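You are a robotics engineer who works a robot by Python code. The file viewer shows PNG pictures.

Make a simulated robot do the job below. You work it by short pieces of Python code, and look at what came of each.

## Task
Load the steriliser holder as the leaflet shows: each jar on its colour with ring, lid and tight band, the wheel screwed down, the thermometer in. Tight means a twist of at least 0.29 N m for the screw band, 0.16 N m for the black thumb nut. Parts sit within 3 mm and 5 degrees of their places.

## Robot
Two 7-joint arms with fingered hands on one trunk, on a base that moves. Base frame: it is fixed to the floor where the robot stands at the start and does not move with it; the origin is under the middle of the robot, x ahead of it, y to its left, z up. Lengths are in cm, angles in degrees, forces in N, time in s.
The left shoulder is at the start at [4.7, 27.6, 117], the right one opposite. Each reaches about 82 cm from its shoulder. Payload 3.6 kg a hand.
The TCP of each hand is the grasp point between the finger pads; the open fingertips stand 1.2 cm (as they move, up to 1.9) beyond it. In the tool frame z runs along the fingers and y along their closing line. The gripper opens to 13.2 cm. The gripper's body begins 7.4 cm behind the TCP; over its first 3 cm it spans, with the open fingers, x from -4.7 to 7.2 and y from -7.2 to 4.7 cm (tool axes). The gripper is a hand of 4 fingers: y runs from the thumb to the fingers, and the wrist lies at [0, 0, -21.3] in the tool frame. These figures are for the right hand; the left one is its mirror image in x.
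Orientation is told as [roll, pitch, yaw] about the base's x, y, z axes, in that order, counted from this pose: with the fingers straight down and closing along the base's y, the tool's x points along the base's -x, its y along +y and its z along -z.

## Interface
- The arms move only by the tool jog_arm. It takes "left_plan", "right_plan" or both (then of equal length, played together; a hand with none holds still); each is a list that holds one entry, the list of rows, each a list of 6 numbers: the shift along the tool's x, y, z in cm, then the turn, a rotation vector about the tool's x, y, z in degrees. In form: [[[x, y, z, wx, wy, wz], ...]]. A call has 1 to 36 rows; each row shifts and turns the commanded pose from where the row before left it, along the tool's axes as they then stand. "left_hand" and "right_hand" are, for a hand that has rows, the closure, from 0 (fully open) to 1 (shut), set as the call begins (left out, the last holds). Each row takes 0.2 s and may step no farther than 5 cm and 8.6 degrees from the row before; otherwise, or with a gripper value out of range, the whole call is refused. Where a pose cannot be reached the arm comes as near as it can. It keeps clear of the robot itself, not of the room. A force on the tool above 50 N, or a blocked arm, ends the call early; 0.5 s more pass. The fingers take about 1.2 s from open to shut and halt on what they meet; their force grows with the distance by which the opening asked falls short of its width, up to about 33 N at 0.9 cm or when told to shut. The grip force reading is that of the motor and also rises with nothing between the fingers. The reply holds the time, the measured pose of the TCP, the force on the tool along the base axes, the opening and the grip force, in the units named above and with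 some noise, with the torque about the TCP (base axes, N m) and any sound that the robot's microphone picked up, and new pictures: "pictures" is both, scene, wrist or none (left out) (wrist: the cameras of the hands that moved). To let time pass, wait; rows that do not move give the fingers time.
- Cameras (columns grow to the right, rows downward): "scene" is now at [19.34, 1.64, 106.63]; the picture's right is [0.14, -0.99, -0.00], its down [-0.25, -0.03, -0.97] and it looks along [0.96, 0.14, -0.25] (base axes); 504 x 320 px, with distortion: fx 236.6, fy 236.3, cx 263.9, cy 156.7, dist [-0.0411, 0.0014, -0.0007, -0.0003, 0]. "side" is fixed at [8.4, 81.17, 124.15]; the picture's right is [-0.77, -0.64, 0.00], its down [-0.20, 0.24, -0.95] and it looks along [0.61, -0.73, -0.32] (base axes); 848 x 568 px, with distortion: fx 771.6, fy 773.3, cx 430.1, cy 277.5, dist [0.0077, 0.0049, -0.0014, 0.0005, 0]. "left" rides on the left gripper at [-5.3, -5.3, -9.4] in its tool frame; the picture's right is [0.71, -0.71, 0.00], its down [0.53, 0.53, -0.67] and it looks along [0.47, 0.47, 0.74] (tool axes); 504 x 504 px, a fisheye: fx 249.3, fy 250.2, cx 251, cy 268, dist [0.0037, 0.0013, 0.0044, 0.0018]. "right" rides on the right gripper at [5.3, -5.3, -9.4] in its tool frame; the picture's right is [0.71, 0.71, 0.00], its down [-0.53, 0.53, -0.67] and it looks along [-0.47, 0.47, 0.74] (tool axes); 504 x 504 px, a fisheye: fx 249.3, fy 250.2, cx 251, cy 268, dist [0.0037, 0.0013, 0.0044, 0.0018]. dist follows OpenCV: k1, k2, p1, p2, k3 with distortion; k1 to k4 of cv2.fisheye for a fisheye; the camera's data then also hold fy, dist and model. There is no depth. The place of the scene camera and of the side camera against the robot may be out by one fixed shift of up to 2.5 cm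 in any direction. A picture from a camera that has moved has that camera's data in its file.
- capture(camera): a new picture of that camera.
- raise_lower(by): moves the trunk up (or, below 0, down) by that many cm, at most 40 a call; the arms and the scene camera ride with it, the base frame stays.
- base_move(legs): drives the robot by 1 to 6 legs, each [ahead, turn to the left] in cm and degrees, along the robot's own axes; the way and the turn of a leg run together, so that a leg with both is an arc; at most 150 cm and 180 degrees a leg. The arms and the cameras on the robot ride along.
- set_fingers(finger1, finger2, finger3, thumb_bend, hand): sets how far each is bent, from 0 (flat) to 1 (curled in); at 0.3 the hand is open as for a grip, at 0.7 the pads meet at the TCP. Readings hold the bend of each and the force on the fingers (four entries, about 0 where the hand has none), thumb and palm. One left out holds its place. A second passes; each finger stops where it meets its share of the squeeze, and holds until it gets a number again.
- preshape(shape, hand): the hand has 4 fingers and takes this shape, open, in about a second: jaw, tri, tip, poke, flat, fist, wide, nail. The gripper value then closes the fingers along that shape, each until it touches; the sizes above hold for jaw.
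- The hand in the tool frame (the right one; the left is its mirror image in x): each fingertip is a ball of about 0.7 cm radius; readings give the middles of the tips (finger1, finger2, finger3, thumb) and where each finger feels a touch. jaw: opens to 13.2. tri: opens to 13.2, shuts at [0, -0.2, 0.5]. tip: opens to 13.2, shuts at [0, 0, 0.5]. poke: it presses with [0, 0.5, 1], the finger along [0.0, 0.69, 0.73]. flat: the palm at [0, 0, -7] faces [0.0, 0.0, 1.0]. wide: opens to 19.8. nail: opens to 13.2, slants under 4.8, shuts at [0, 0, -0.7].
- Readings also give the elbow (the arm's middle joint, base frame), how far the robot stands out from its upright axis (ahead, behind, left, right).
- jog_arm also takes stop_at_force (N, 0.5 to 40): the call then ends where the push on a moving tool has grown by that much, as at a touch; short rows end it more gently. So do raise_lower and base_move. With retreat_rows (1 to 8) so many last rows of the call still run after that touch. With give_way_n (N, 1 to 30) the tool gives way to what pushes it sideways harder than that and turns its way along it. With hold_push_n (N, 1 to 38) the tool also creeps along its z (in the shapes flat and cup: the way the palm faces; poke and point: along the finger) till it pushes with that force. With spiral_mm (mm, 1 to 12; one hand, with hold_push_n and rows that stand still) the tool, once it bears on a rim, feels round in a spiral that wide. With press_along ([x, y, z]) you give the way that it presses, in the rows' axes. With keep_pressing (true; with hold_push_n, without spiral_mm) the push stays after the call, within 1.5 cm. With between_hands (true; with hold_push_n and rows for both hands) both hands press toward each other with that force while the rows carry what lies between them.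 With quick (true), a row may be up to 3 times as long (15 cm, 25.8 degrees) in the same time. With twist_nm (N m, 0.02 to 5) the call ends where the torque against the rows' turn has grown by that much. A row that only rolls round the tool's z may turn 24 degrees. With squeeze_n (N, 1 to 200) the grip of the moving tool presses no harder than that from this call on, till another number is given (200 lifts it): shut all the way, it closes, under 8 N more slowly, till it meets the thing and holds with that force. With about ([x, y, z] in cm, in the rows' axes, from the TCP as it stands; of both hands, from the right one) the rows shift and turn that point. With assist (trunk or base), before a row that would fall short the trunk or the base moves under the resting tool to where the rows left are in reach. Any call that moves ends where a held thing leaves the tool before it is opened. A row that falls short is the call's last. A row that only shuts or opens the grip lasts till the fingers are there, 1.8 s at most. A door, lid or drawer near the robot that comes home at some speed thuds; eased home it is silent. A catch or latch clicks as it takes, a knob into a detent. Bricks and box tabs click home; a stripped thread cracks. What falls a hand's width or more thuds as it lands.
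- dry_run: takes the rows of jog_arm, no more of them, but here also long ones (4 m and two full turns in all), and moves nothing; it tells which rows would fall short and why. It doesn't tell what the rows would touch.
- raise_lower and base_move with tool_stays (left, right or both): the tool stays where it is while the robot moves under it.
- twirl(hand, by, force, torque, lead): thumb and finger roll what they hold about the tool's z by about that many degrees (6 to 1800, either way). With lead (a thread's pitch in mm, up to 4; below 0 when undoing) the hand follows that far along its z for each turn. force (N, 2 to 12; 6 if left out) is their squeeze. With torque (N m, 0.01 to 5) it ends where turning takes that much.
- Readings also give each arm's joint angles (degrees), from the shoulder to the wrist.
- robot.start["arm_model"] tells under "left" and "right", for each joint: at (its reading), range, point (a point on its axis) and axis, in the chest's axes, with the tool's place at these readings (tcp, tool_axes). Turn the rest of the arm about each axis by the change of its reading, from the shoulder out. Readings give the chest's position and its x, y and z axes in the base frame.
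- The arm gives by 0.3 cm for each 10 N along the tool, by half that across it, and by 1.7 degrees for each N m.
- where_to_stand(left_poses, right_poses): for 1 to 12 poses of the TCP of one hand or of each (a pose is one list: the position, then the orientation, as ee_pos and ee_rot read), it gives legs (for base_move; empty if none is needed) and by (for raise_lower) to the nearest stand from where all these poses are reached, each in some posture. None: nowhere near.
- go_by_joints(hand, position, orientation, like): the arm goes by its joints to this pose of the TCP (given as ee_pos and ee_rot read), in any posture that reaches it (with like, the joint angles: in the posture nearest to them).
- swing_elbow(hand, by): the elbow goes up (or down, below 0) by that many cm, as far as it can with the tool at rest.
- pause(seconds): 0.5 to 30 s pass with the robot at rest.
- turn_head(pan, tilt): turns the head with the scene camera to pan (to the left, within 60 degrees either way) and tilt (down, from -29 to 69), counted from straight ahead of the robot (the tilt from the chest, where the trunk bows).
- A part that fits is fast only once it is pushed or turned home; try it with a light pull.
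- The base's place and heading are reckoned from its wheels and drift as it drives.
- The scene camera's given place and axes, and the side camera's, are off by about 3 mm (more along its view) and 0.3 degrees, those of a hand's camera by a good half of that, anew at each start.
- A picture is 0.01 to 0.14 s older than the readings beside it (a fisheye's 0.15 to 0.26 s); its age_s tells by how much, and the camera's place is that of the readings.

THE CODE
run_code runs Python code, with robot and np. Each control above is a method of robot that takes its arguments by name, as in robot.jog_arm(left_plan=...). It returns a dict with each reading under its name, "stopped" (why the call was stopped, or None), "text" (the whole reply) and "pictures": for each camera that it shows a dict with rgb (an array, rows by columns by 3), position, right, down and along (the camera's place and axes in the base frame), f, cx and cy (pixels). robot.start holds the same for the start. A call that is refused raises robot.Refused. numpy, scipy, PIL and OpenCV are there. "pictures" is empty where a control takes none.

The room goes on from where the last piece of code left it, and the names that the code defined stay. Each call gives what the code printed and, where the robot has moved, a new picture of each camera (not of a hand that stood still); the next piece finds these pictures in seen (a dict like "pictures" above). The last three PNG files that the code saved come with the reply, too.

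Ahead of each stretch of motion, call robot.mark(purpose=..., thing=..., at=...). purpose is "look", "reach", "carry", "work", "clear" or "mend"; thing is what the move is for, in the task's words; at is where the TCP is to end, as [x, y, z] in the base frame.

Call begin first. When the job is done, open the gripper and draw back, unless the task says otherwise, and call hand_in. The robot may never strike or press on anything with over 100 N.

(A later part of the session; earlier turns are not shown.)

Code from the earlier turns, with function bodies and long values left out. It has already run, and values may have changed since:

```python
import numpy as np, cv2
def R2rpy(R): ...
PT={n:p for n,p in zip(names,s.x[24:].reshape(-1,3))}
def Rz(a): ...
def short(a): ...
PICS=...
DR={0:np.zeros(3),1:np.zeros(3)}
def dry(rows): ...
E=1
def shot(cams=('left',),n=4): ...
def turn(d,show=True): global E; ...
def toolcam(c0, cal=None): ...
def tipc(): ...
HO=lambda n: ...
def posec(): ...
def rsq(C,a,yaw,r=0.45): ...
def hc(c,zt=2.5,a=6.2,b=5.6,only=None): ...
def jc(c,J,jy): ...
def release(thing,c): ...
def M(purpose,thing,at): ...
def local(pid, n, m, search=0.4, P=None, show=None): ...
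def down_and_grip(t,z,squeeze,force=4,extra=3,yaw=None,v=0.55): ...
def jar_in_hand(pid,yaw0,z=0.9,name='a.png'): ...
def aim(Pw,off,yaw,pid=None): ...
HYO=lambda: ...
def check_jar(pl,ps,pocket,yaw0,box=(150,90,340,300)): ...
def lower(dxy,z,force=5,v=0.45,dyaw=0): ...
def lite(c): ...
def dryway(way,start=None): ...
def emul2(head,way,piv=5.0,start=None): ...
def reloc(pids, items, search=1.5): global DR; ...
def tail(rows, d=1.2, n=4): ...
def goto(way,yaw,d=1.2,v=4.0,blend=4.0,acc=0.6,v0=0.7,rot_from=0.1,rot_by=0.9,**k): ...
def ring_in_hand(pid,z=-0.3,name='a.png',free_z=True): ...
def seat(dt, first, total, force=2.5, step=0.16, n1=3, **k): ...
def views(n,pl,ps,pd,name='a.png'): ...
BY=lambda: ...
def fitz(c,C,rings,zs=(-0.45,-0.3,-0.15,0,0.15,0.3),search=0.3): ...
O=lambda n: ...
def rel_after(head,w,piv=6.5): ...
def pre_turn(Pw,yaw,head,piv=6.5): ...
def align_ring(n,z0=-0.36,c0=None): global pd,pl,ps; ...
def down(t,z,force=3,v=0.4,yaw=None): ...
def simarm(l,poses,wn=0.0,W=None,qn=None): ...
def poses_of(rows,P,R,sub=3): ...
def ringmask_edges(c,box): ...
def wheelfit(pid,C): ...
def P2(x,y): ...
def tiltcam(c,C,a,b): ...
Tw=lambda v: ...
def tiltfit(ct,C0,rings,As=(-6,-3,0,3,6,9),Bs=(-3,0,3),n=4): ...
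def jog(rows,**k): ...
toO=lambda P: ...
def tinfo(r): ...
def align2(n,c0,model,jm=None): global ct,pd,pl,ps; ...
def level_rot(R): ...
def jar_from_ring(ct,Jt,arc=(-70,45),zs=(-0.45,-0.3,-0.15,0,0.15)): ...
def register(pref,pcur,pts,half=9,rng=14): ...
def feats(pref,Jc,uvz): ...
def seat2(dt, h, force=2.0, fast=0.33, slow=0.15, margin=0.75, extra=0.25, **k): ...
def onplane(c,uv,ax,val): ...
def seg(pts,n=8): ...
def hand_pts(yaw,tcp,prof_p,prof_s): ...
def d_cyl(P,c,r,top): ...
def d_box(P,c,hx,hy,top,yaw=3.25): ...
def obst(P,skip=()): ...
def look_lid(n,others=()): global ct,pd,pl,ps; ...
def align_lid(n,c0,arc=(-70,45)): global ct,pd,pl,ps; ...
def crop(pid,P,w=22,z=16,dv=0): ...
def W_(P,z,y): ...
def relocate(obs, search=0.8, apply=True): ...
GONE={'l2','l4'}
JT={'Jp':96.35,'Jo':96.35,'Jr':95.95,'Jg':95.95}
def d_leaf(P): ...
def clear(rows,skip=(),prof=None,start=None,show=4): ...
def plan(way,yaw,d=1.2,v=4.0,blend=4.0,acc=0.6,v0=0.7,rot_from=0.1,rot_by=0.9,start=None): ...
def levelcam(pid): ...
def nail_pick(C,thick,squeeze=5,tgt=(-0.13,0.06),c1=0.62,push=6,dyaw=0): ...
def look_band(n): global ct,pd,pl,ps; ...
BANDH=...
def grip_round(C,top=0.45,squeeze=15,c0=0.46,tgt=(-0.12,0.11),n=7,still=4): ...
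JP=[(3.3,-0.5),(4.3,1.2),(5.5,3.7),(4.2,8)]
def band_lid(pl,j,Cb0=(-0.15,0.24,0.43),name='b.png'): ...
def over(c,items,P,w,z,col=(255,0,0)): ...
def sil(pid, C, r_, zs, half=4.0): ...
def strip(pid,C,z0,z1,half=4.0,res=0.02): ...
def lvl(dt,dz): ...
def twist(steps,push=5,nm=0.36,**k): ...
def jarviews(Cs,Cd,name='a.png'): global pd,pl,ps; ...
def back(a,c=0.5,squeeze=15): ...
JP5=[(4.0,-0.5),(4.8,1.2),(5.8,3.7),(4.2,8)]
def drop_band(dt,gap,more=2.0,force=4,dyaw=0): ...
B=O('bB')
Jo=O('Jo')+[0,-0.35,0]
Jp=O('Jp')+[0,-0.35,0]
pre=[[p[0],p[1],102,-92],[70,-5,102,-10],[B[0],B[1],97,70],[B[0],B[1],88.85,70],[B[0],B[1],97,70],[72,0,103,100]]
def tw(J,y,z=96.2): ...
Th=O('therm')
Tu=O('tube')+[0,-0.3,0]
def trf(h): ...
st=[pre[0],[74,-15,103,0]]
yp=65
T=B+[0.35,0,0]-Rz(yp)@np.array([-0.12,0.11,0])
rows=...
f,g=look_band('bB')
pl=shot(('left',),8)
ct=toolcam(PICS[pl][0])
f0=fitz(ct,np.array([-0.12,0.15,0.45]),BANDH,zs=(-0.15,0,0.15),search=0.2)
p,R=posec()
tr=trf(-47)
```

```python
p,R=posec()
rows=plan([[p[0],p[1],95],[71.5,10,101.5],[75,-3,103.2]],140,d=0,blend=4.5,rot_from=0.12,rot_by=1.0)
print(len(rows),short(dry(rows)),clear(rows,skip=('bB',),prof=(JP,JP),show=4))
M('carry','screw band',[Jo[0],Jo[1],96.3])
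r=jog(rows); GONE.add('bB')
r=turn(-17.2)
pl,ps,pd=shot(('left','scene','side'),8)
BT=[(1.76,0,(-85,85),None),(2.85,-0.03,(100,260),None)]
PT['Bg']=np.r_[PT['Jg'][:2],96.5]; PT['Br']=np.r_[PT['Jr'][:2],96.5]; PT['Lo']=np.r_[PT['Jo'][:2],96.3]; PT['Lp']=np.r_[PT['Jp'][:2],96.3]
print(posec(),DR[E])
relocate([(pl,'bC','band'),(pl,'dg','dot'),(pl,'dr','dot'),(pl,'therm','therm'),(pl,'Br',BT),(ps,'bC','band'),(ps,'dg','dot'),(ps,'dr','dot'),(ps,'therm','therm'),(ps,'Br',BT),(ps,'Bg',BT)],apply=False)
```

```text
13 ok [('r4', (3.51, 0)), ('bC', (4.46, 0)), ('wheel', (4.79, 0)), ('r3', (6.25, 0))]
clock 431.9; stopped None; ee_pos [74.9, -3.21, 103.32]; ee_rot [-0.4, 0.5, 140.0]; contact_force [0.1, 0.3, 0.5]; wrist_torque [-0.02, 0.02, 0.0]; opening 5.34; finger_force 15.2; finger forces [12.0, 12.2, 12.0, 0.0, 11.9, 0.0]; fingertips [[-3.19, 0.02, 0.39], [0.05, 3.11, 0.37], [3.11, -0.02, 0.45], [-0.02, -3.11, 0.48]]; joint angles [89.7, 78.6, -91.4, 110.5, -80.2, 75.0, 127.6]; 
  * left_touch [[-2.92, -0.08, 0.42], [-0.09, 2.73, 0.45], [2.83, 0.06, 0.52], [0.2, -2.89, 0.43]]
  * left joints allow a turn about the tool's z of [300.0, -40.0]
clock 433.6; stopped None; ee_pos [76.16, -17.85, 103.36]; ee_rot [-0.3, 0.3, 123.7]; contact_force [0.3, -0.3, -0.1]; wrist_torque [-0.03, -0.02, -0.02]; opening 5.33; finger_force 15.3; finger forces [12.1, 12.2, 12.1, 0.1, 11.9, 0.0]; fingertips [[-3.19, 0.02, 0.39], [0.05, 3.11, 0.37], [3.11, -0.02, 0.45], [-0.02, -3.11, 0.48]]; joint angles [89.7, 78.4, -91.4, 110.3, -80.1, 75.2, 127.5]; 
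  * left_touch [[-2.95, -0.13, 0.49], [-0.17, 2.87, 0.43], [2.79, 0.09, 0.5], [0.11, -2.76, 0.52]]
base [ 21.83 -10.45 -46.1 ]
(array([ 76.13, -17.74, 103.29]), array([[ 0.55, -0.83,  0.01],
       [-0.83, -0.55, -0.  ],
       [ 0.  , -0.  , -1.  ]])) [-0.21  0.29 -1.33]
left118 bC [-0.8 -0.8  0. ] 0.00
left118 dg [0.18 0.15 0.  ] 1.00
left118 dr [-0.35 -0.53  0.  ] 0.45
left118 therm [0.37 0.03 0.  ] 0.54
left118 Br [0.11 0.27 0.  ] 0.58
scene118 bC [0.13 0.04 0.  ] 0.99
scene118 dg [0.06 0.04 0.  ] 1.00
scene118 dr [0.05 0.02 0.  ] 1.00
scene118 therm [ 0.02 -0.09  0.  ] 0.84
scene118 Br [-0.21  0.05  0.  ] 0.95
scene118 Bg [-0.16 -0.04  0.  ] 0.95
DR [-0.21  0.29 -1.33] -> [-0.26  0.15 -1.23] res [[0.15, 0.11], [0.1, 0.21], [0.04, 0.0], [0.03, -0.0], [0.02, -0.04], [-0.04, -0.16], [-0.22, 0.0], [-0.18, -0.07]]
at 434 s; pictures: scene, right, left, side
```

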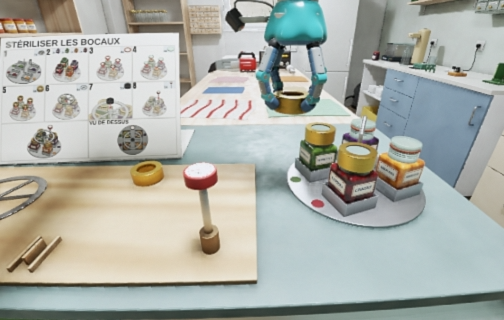

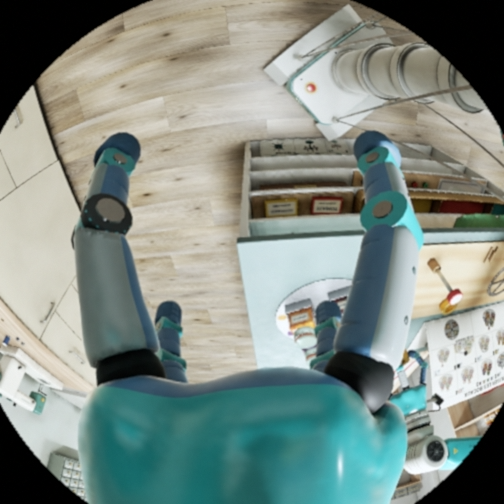

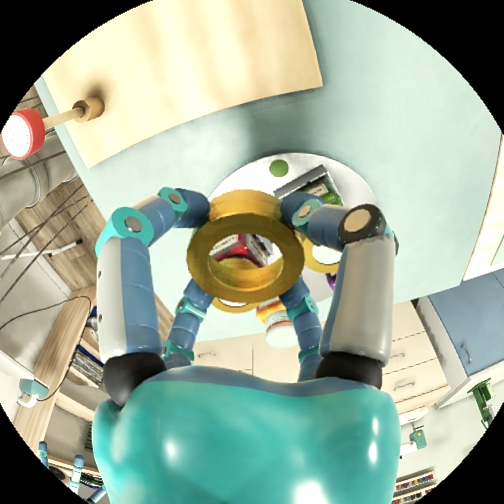

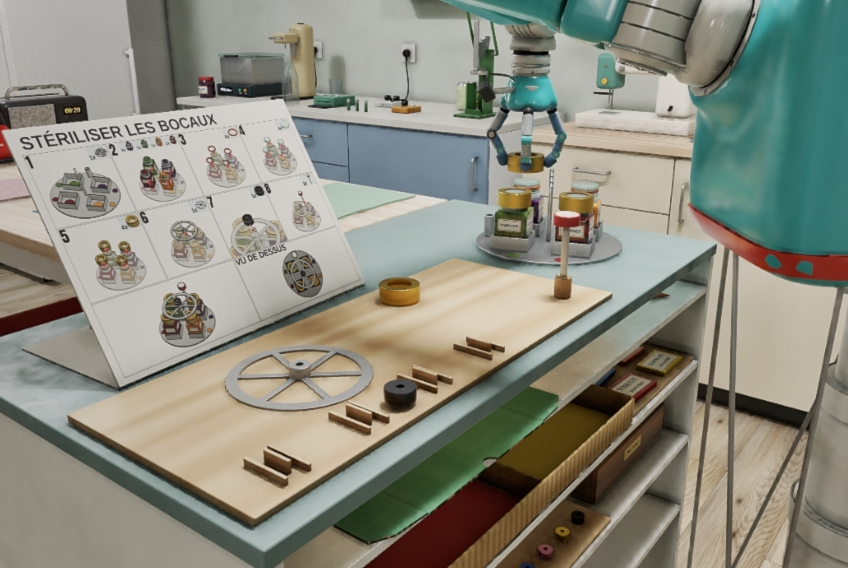

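```python
yw=173
Jo=O('Jo')+[0,-0.2,0]
T=np.r_[Jo[:2],0]-Rz(yw)@np.r_[tipc(),0]
p,R=posec()
rows=plan([[T[0],T[1],103.4],[T[0],T[1],98.8]],yw,d=0.8,blend=3.0,rot_from=0.0,rot_by=0.8)
print(T,len(rows),short(dry(rows)),clear(rows,prof=(JP,JP),show=5), short(dryway(tw(Jo,yw))))
r=jog(rows); tinfo(r); print(posec()[0],R2rpy(posec()[1]))
Cs=O('Jo')[:2]; Cd=Cs+[-0.8,-0.95]
jarviews(Cs,Cd)
ct,fb,g=band_lid(pl,'Jo',Cb0=(-0.14,0.18,0.45))
```

```text
[ 76.76 -37.91   0.  ] 15 ok [('Jo', (1.17, 14)), ('rod', (2.16, 14)), ('Jr', (4.39, 14)), ('Jp', (4.72, 14)), ('Jg', (5.37, 2))] ok
clock 437.0; stopped None; ee_pos [76.75, -38.03, 98.74]; ee_rot [0.0, -0.1, 173.0]; contact_force [0.3, 0.1, 0.3]; wrist_torque [-0.03, 0.01, 0.0]; opening 5.33; finger_force 15.2; finger forces [12.0, 12.0, 12.0, 0.0, 12.0, 0.0]; fingertips [[-3.19, 0.02, 0.39], [0.05, 3.11, 0.37], [3.11, -0.02, 0.45], [-0.02, -3.11, 0.48]]; joint angles [89.7, 38.6, -91.8, 62.4, -76.5, 76.5, 168.3]; 
  * left_touch [[-2.88, -0.06, 0.39], [-0.05, 2.77, 0.43], [2.78, 0.09, 0.48], [0.16, -2.75, 0.53]]
  * left joints allow a turn about the tool's z of [340.0, 0.0]
contacts (inward, below): [(0.31, 0.0), (0.34, 0.06), (0.33, 0.03), (0.36, 0.05)]
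[ 76.65 -37.96  98.84] [  0.08   0.04 172.81]
scene119 right is [-0.53 -0.85]
side119 right is [-0.88 -0.48]
band [-0.08  0.07  0.56] 0.70 0.32  lid z0 -2.511845754917246
  lid [-0.31 -0.15 -2.93] 0.82 0.26
  lid [-0.12 -0.35 -2.59] 0.75 0.26
  lid [-0.12 -0.35 -2.59] 0.75 0.26
  lid [-0.   -0.27 -2.57] 0.67 0.38
at 437 s; pictures: scene, left, side, a.png, b.png
```

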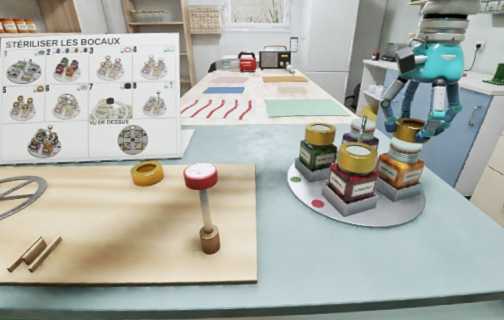

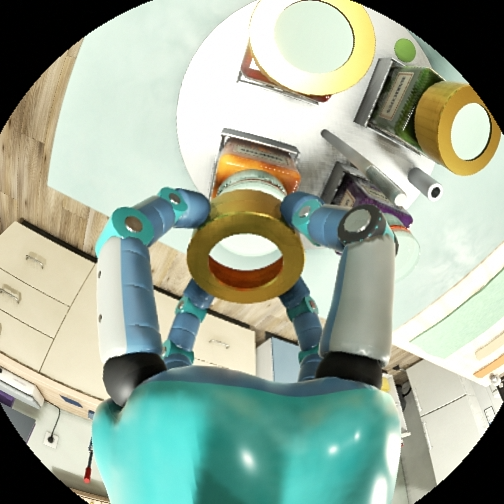

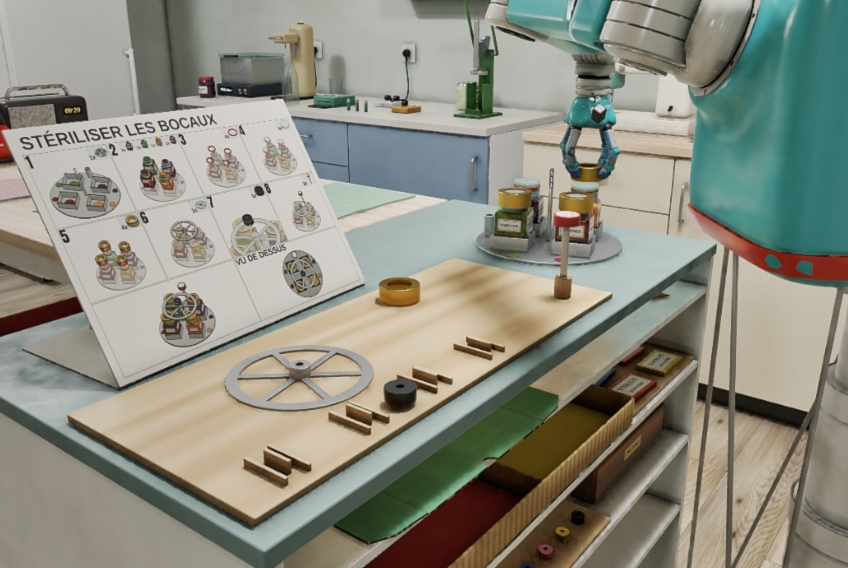

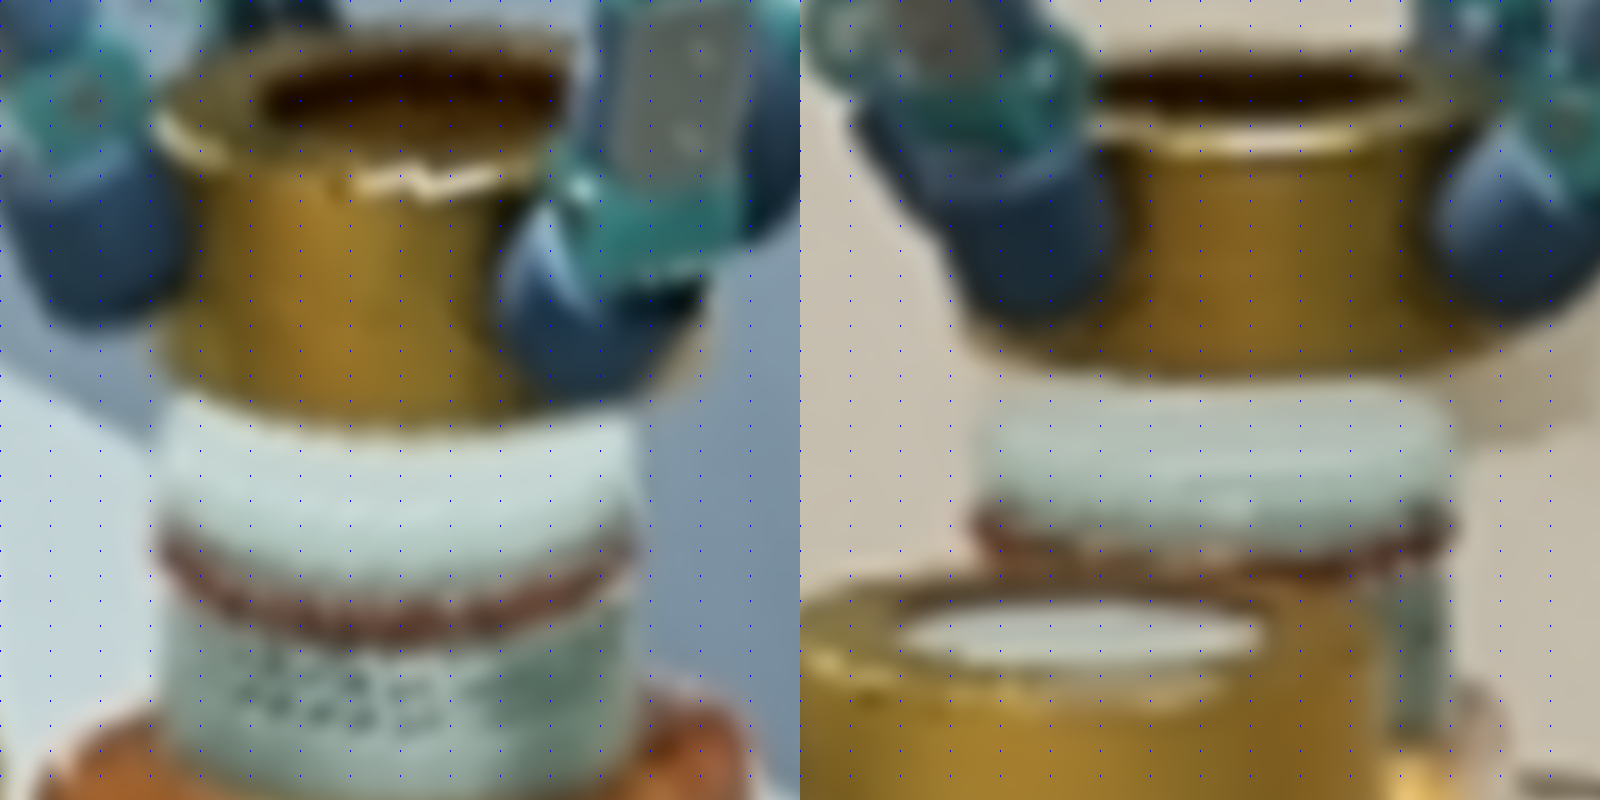

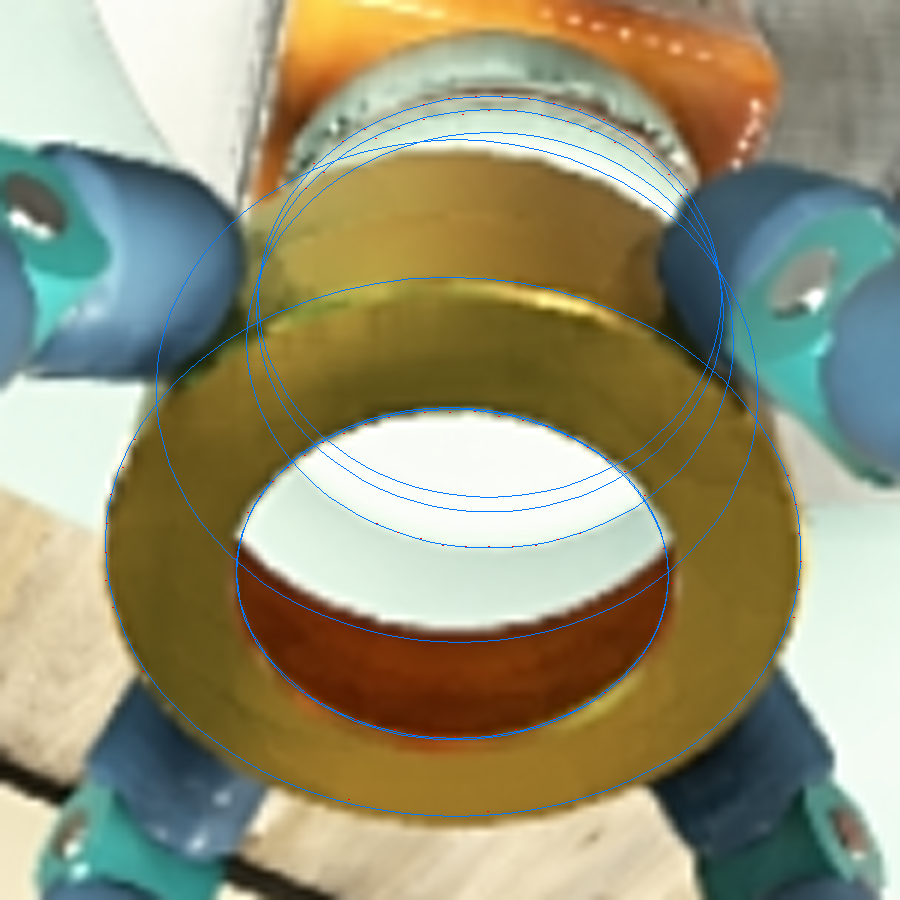

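```python
r=drop_band(np.array([-0.16,-0.34]),gap=0.85,more=1.8)
jarviews(Cs,Cd)
```

```text
clock 440.1; stopped None; ee_pos [76.93, -37.72, 96.29]; ee_rot [0.1, -0.1, 173.0]; contact_force [-2.0, 1.4, 0.7]; wrist_torque [0.0, -0.03, 0.04]; opening 5.27; finger_force 15.1; finger forces [13.3, 12.0, 11.8, 0.0, 12.8, 0.0]; fingertips [[-3.19, 0.02, 0.39], [-0.02, 3.14, 0.46], [3.11, -0.02, 0.45], [-0.02, -3.11, 0.48]]; joint angles [87.4, 37.9, -92.4, 61.8, -77.5, 74.2, 167.9]; 
  * left_touch [[-2.87, -0.12, 0.37], [-0.09, 2.7, 0.49], [2.85, 0.08, 0.6], [0.14, -2.77, 0.52]]
  * left joints allow a turn about the tool's z of [340.0, 0.0]
cam tcp [ 76.95 -37.64  96.23] [  0.14   0.03 172.89] moved (tool level) [-0.25 -0.35 -2.62] asked [-0.16 -0.34]
contacts (inward, below): [(0.32, -0.02), (0.44, 0.03), (0.26, 0.15), (0.34, 0.04)]
scene120 right is [-0.53 -0.85]
side120 right is [-0.88 -0.48]
at 440 s; pictures: scene, left, side, a.png
```

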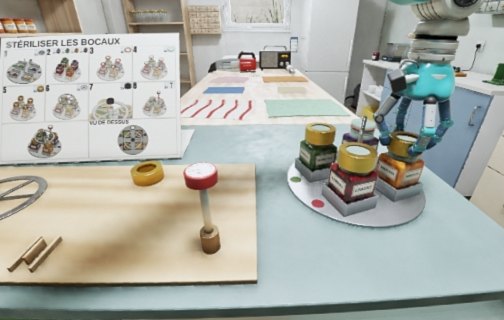

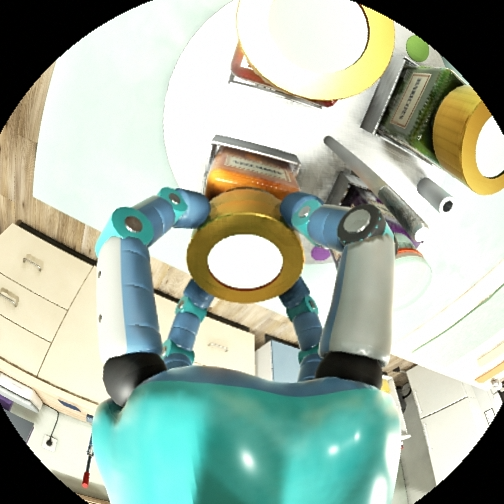

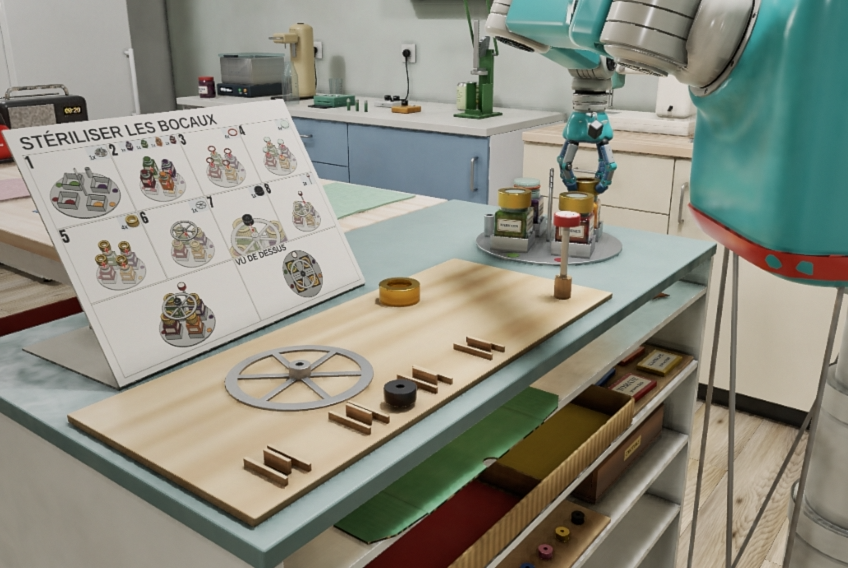

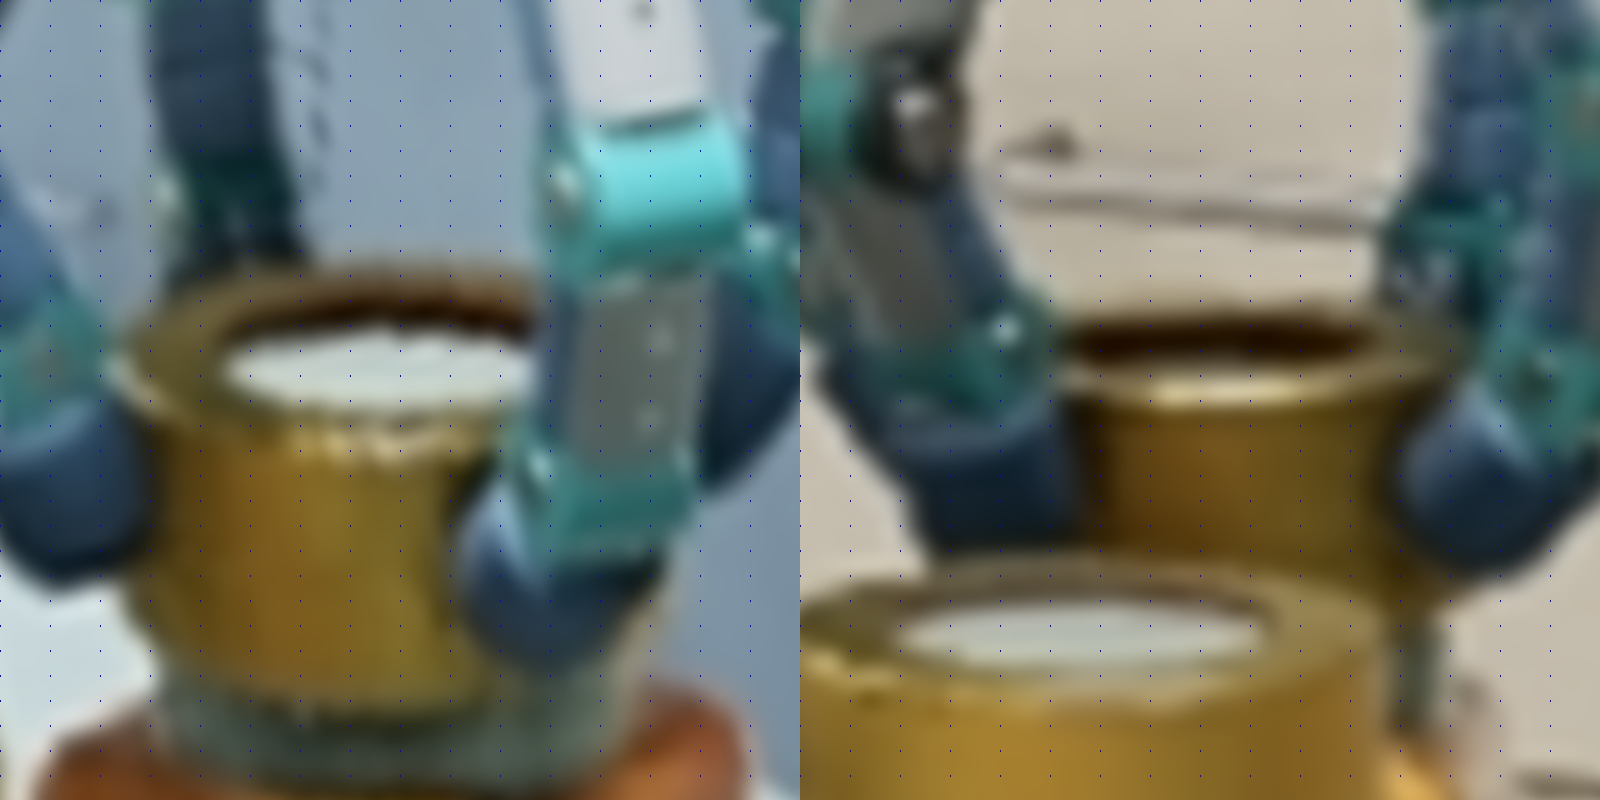

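```python
M('work','screw band',[76.9,-37.7,95.5])
r=twist([5,10]+[14]*22+[8,3],push=6,nm=0.40)
jarviews(Cs,Cd)
```

```text
clock 445.8; stopped None; ee_pos [76.93, -37.67, 95.85]; ee_rot [0.1, 0.1, -161.1]; contact_force [-1.0, 0.8, 4.9]; wrist_torque [0.04, -0.02, 0.04]; opening 5.28; finger_force 15.5; finger forces [12.9, 13.0, 12.7, 0.1, 14.0, 0.0]; fingertips [[-3.19, 0.02, 0.39], [-0.02, 3.14, 0.46], [3.11, -0.02, 0.45], [-0.02, -3.11, 0.48]]; joint angles [81.6, 37.4, -81.2, 62.0, -87.3, 79.5, -164.9]; 
  * left_touch [[-2.9, -0.09, 0.46], [-0.07, 2.71, 0.54], [2.83, 0.03, 0.56], [0.1, -2.87, 0.53]]
  * left joints allow a turn about the tool's z of [0.0, -340.0]
contacts (inward, below): [(0.29, 0.07), (0.43, 0.08), (0.28, 0.11), (0.24, 0.05)]
cam tcp [ 76.87 -37.59  95.91] [   0.31    0.16 -161.09]
scene121 right is [-0.53 -0.85]
side121 right is [-0.88 -0.48]
at 446 s; pictures: scene, left, side, a.png
```

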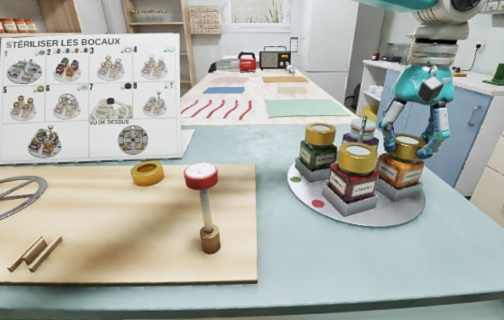

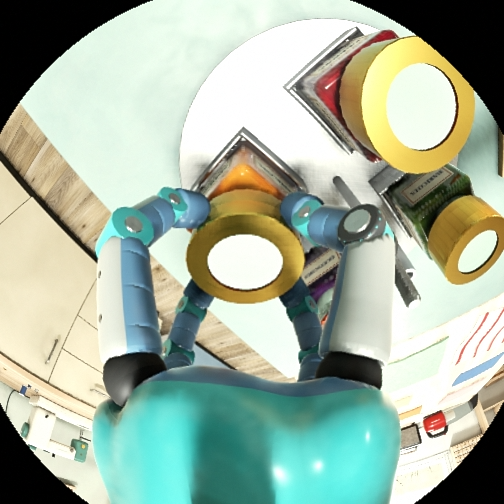

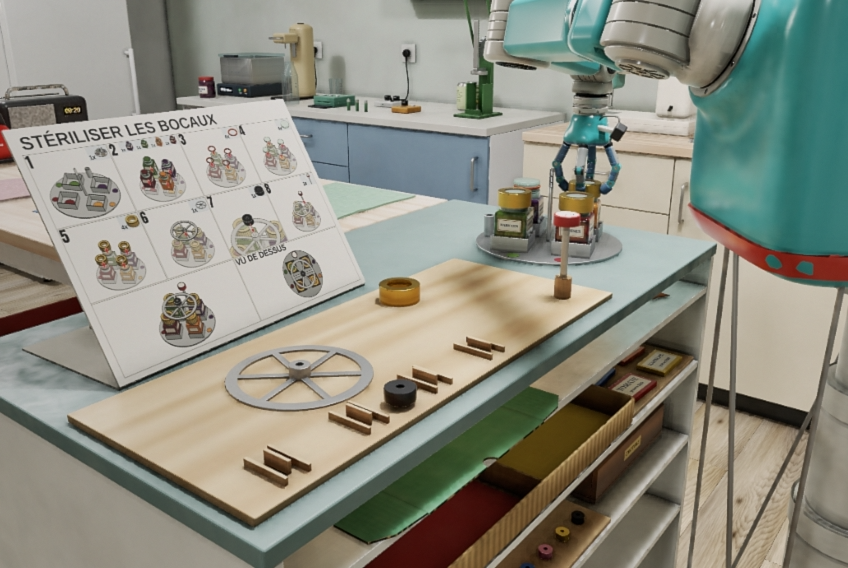

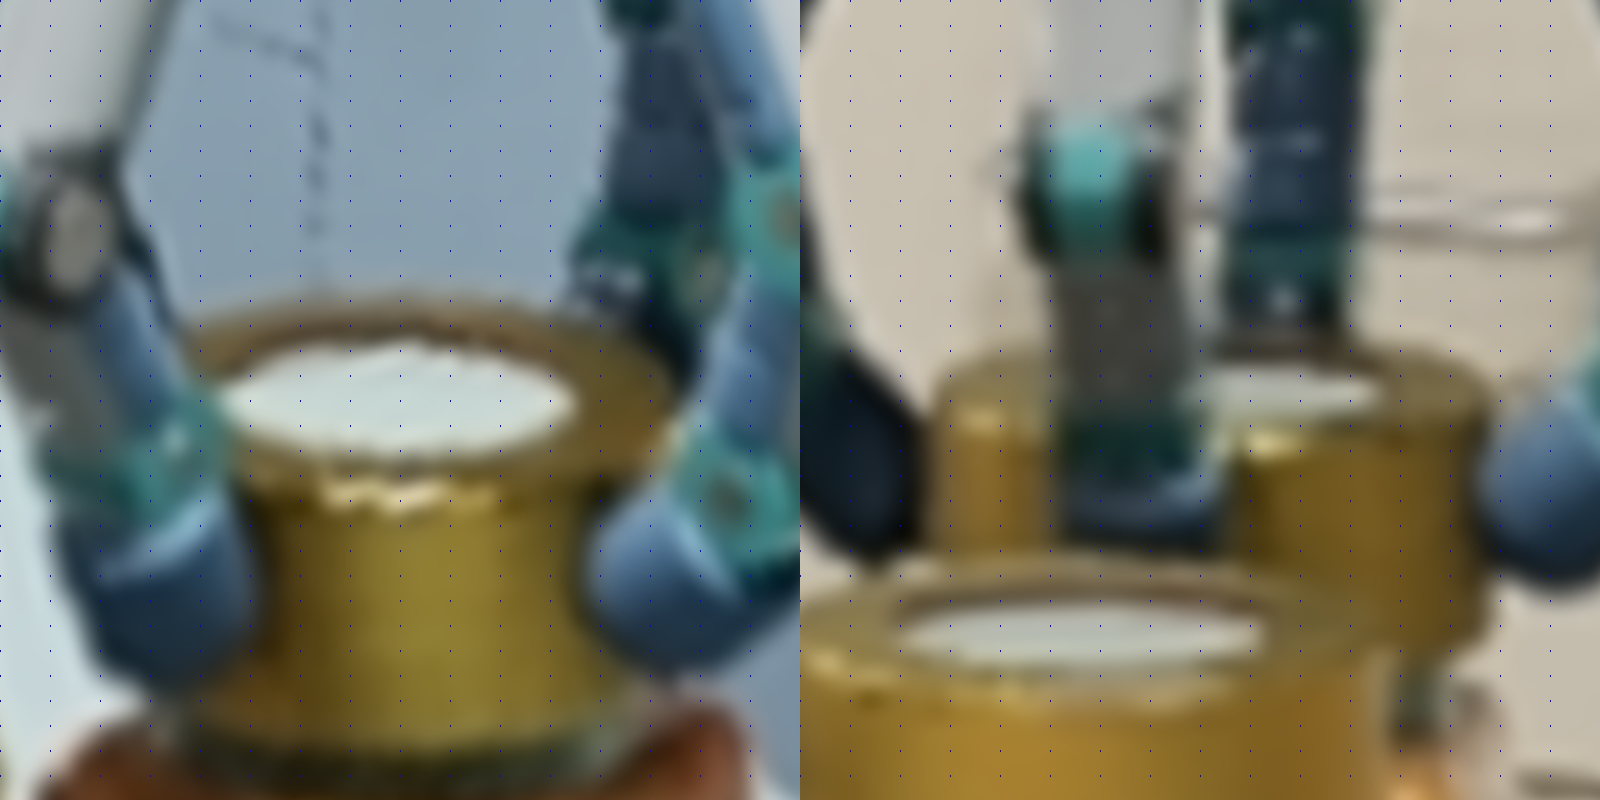

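```python
r=back(250)
r=twist([5,10]+[14]*6+[10,8]+[5.5]*24,push=4,nm=0.42)
jarviews(Cs,Cd)
```

```text
opened 447.8 6.63 [0.0, 0.0, 0.0, 0.0, 0.1, 0.0] [0.2, -0.3, 0.6]
back 450.5 [76.92, -37.88, 95.81] [0.0, -0.2, 89.4] [0.1, 0.0, 0.0, 0.0, 0.0, 0.0] [0.3, -0.8, -0.2]
clock 451.9; stopped None; ee_pos [76.9, -37.87, 95.76]; ee_rot [-0.2, -0.2, 89.0]; contact_force [-0.9, -0.6, -0.2]; wrist_torque [0.01, 0.04, 0.01]; opening 5.09; finger_force 14.8; finger forces [12.7, 13.5, 13.1, 0.1, 12.7, 0.0]; fingertips [[-3.31, 0.02, 0.48], [-0.03, 3.16, 0.48], [3.13, 0.0, 0.55], [-0.04, -3.05, 0.45]]; joint angles [82.9, 37.1, -84.2, 61.2, -84.8, 78.3, 84.8]; 
  * left_mean force [-0.39, -0.11, 0.07]
  * left_touch [[-2.73, -0.05, 0.52], [-0.07, 2.88, 0.54], [2.7, -0.01, 0.53], [0.0, -2.68, 0.46]]
  * right_mean force [0.31, -0.01, 0.01]
  * left joints allow a turn about the tool's z of [250.0, -90.0]
contacts (inward, below): [(0.58, 0.04), (0.28, 0.06), (0.43, -0.02), (0.37, 0.01)]
clock 455.6; stopped stopped in row 16 (left hand): the torque grew by the amount asked; the commanded pose is now the measured one; ee_pos [76.72, -37.61, 95.48]; ee_rot [0.0, 0.3, -53.0]; contact_force [-0.7, 1.9, 1.5]; wrist_torque [0.04, -0.05, 0.18]; opening 5.16; finger_force 14.5; finger forces [13.3, 13.8, 15.2, 0.1, 13.1, 0.0]; fingertips [[-3.19, -0.06, 0.36], [-0.03, 3.16, 0.48], [3.13, 0.0, 0.55], [0.01, -3.17, 0.45]]; joint angles [81.2, 37.1, -81.2, 61.6, -87.1, 79.7, -56.8]; 
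  * left_touch [[-2.76, 0.05, 0.37], [-0.04, 2.73, 0.48], [2.7, 0.03, 0.45], [-0.02, -2.68, 0.32]]
  * left joints allow a turn about the tool's z of [110.0, -230.0]
  * stopped in row 16 (left hand) the torque grew by the amount asked; the commanded pose is now the measured one
contacts (inward, below): [(0.43, 0.01), (0.43, 0.0), (0.43, -0.1), (0.49, -0.13)]
cam tcp [ 76.65 -37.65  95.36] [ -0.04   0.31 -52.83]
scene122 right is [-0.53 -0.85]
side122 right is [-0.88 -0.48]
at 456 s; pictures: scene, left, side, a.png
```

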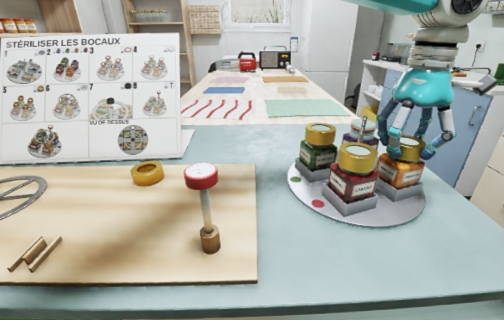

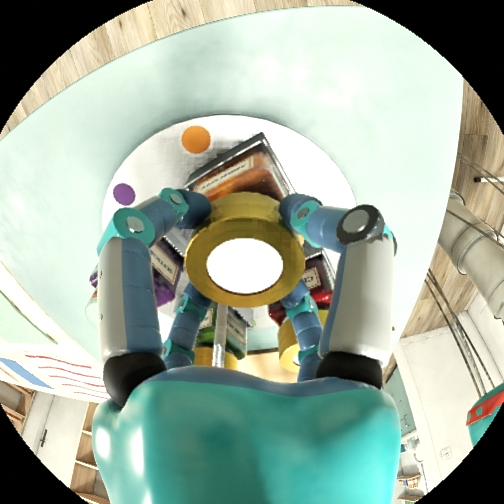

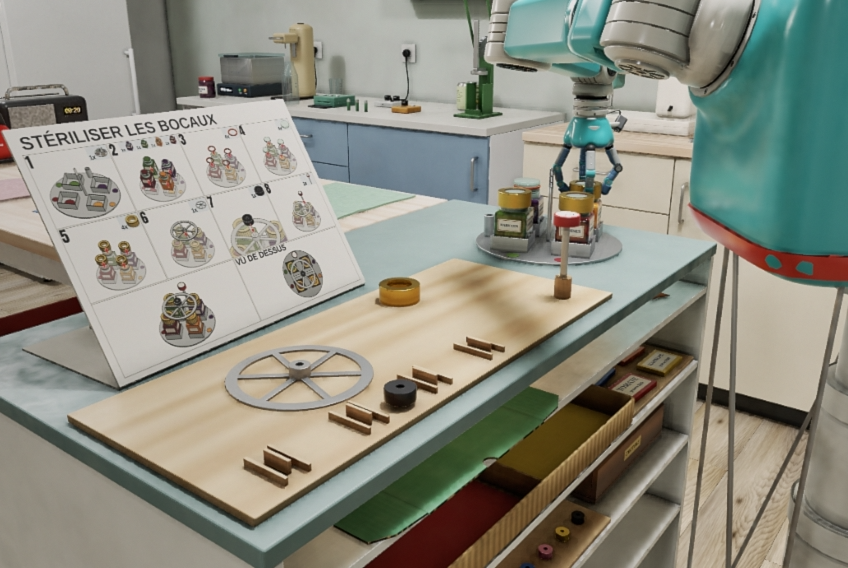

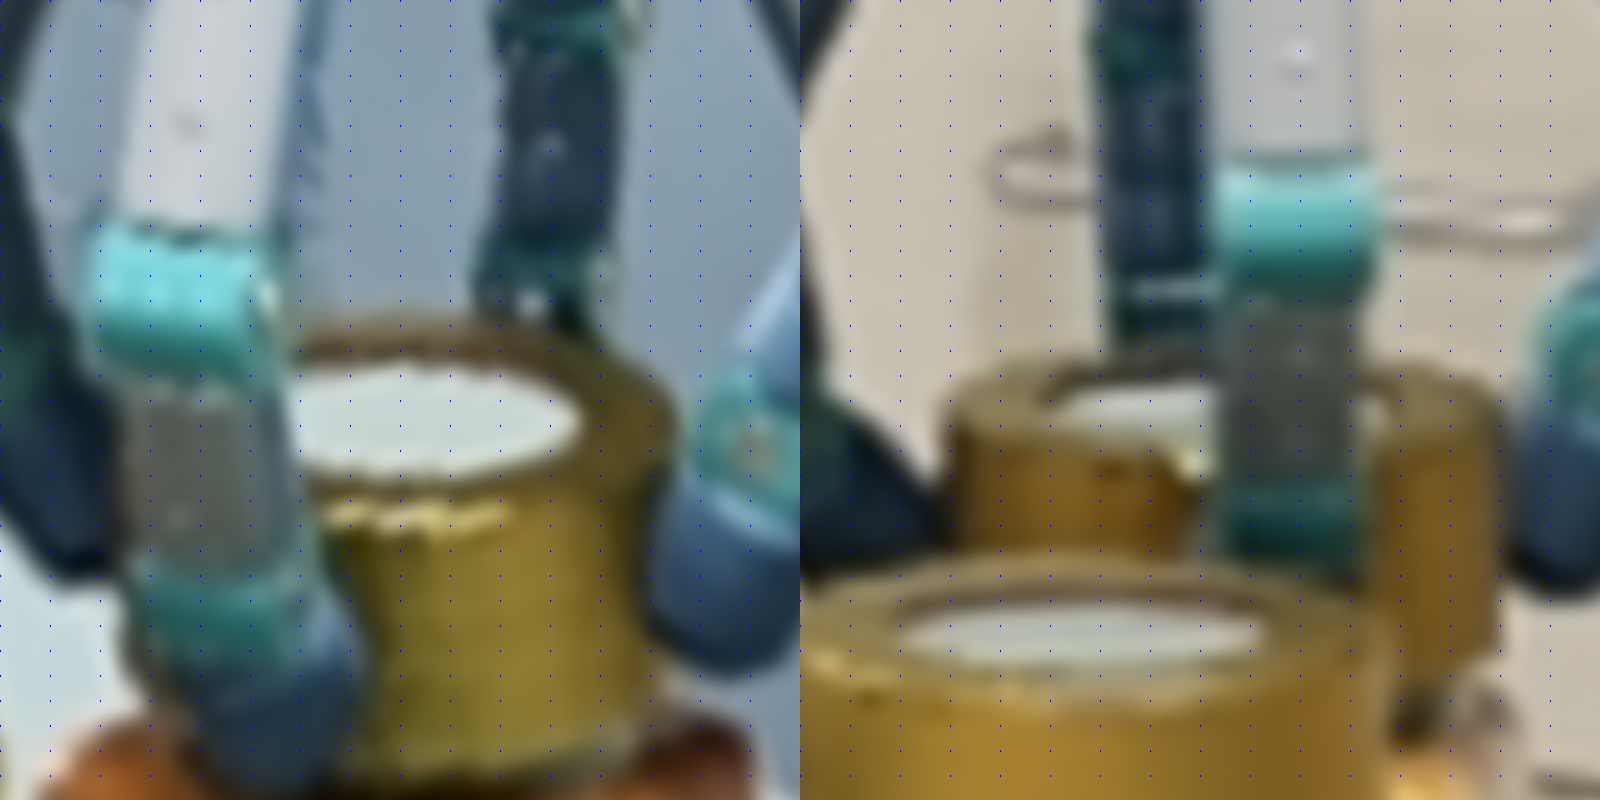

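```python
JT['Jo']=96.6
C=O('bC')+[0.2,0,0]; Jp=O('Jp')+[0.1,0,0]
p,R=posec(); yp=80
T=C-Rz(yp)@np.array([-0.12,0.11,0])
rows=plan([[p[0],p[1],102.3],[77,-15,102.3],[T[0],T[1]-3,97.5],[T[0],T[1],95],[T[0],T[1],92.0]],yp,d=0.5,blend=4,rot_from=0.14)
print(len(rows),short(dry(rows)),clear(rows,skip=('Jo',),prof=(JP5,JP5),show=6), np.sum(np.array(rows)[:,5]))
for y in [180,187,194]:
    print(y,short(dryway([[p[0],p[1],102.3,-53],[77,-15,102.3,20],[T[0],T[1],95,yp],[T[0],T[1],88.8,yp],[T[0],T[1],97,yp],[80,-15,103,140]]+tw(Jp,y))))
```

```text
31 ok [('rod', (1.16, 6)), ('bC', (1.4, 30)), ('Jr', (1.93, 0)), ('Jp', (2.47, 0)), ('Jg', (4.32, 9)), ('leafcam', (6.46, 30))] -132.83392745522696
180 ok
187 ok
194 ok
at 456 s; pictures: scene, side
```

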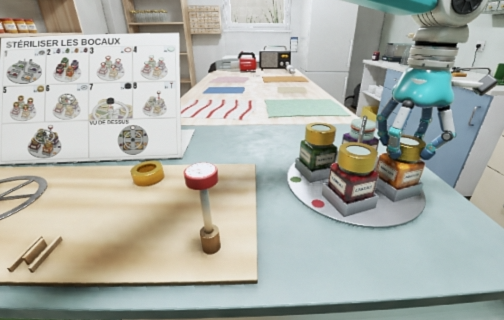

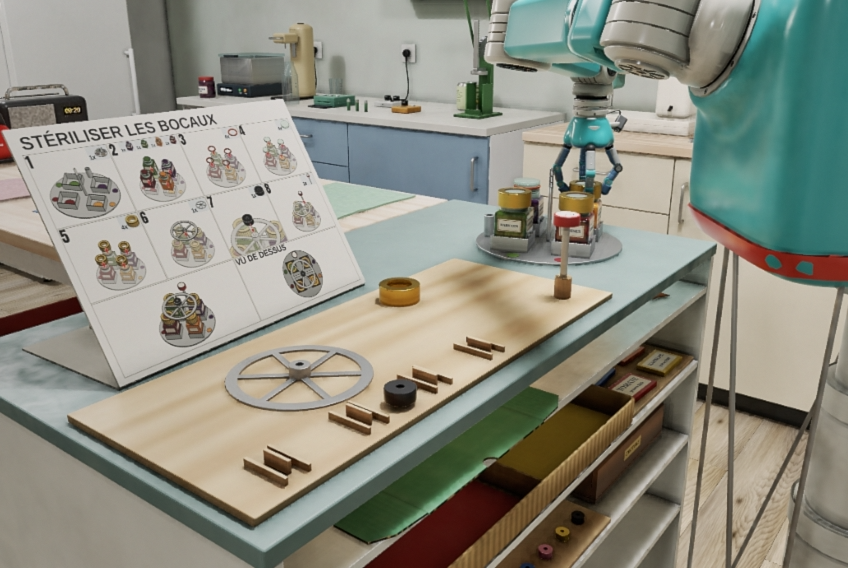

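```python
release('screw band',0.5)
p,R=posec()
rows=plan([[p[0],p[1],102.8],[77,-15,102.8],[T[0],T[1]-3,97.5],[T[0],T[1],95],[T[0],T[1],92.0]],yp,d=0.5,blend=3.5,rot_from=0.14)
print(len(rows),short(dry(rows)),clear(rows,skip=('Jo',),prof=(JP5,JP5),show=4))
M('reach','screw band',[T[0],T[1],88.85])
r=jog(rows)
f,g=look_band('bC')
```

```text
opened 457.1 6.51 [0.0, 0.1, 0.1, 0.0, 0.1, 0.0] [-0.6, 0.1, -0.3] [[-4.0, 0.05, 0.52], [0.01, 3.88, 0.5], [3.95, -0.01, 0.47], [0.0, -3.88, 0.46]]
31 ok [('bC', (1.4, 30)), ('rod', (1.67, 6)), ('Jr', (1.86, 0)), ('Jp', (2.54, 0))]
clock 463.5; stopped None; ee_pos [78.25, 8.87, 91.63]; ee_rot [-0.1, 0.3, 80.0]; contact_force [0.4, 0.1, 0.0]; wrist_torque [0.0, 0.01, -0.02]; opening 6.52; finger_force 0.2; finger forces [0.0, 0.0, 0.0, 0.1, 0.0, 0.0]; fingertips [[-4.0, 0.05, 0.52], [0.01, 3.88, 0.5], [3.95, -0.01, 0.47], [0.02, -3.87, 0.61]]; joint angles [52.7, 112.3, -91.0, 119.9, -88.7, 47.7, 54.4]; 
  * left joints allow a turn about the tool's z of [220.0, -110.0]
model [-0.09  0.46 -2.24] fit [ 0.03  0.35 -2.24] 0.96 free z [-0.    0.39 -2.32] 0.80
at 464 s; pictures: scene, left, side, b.png
```

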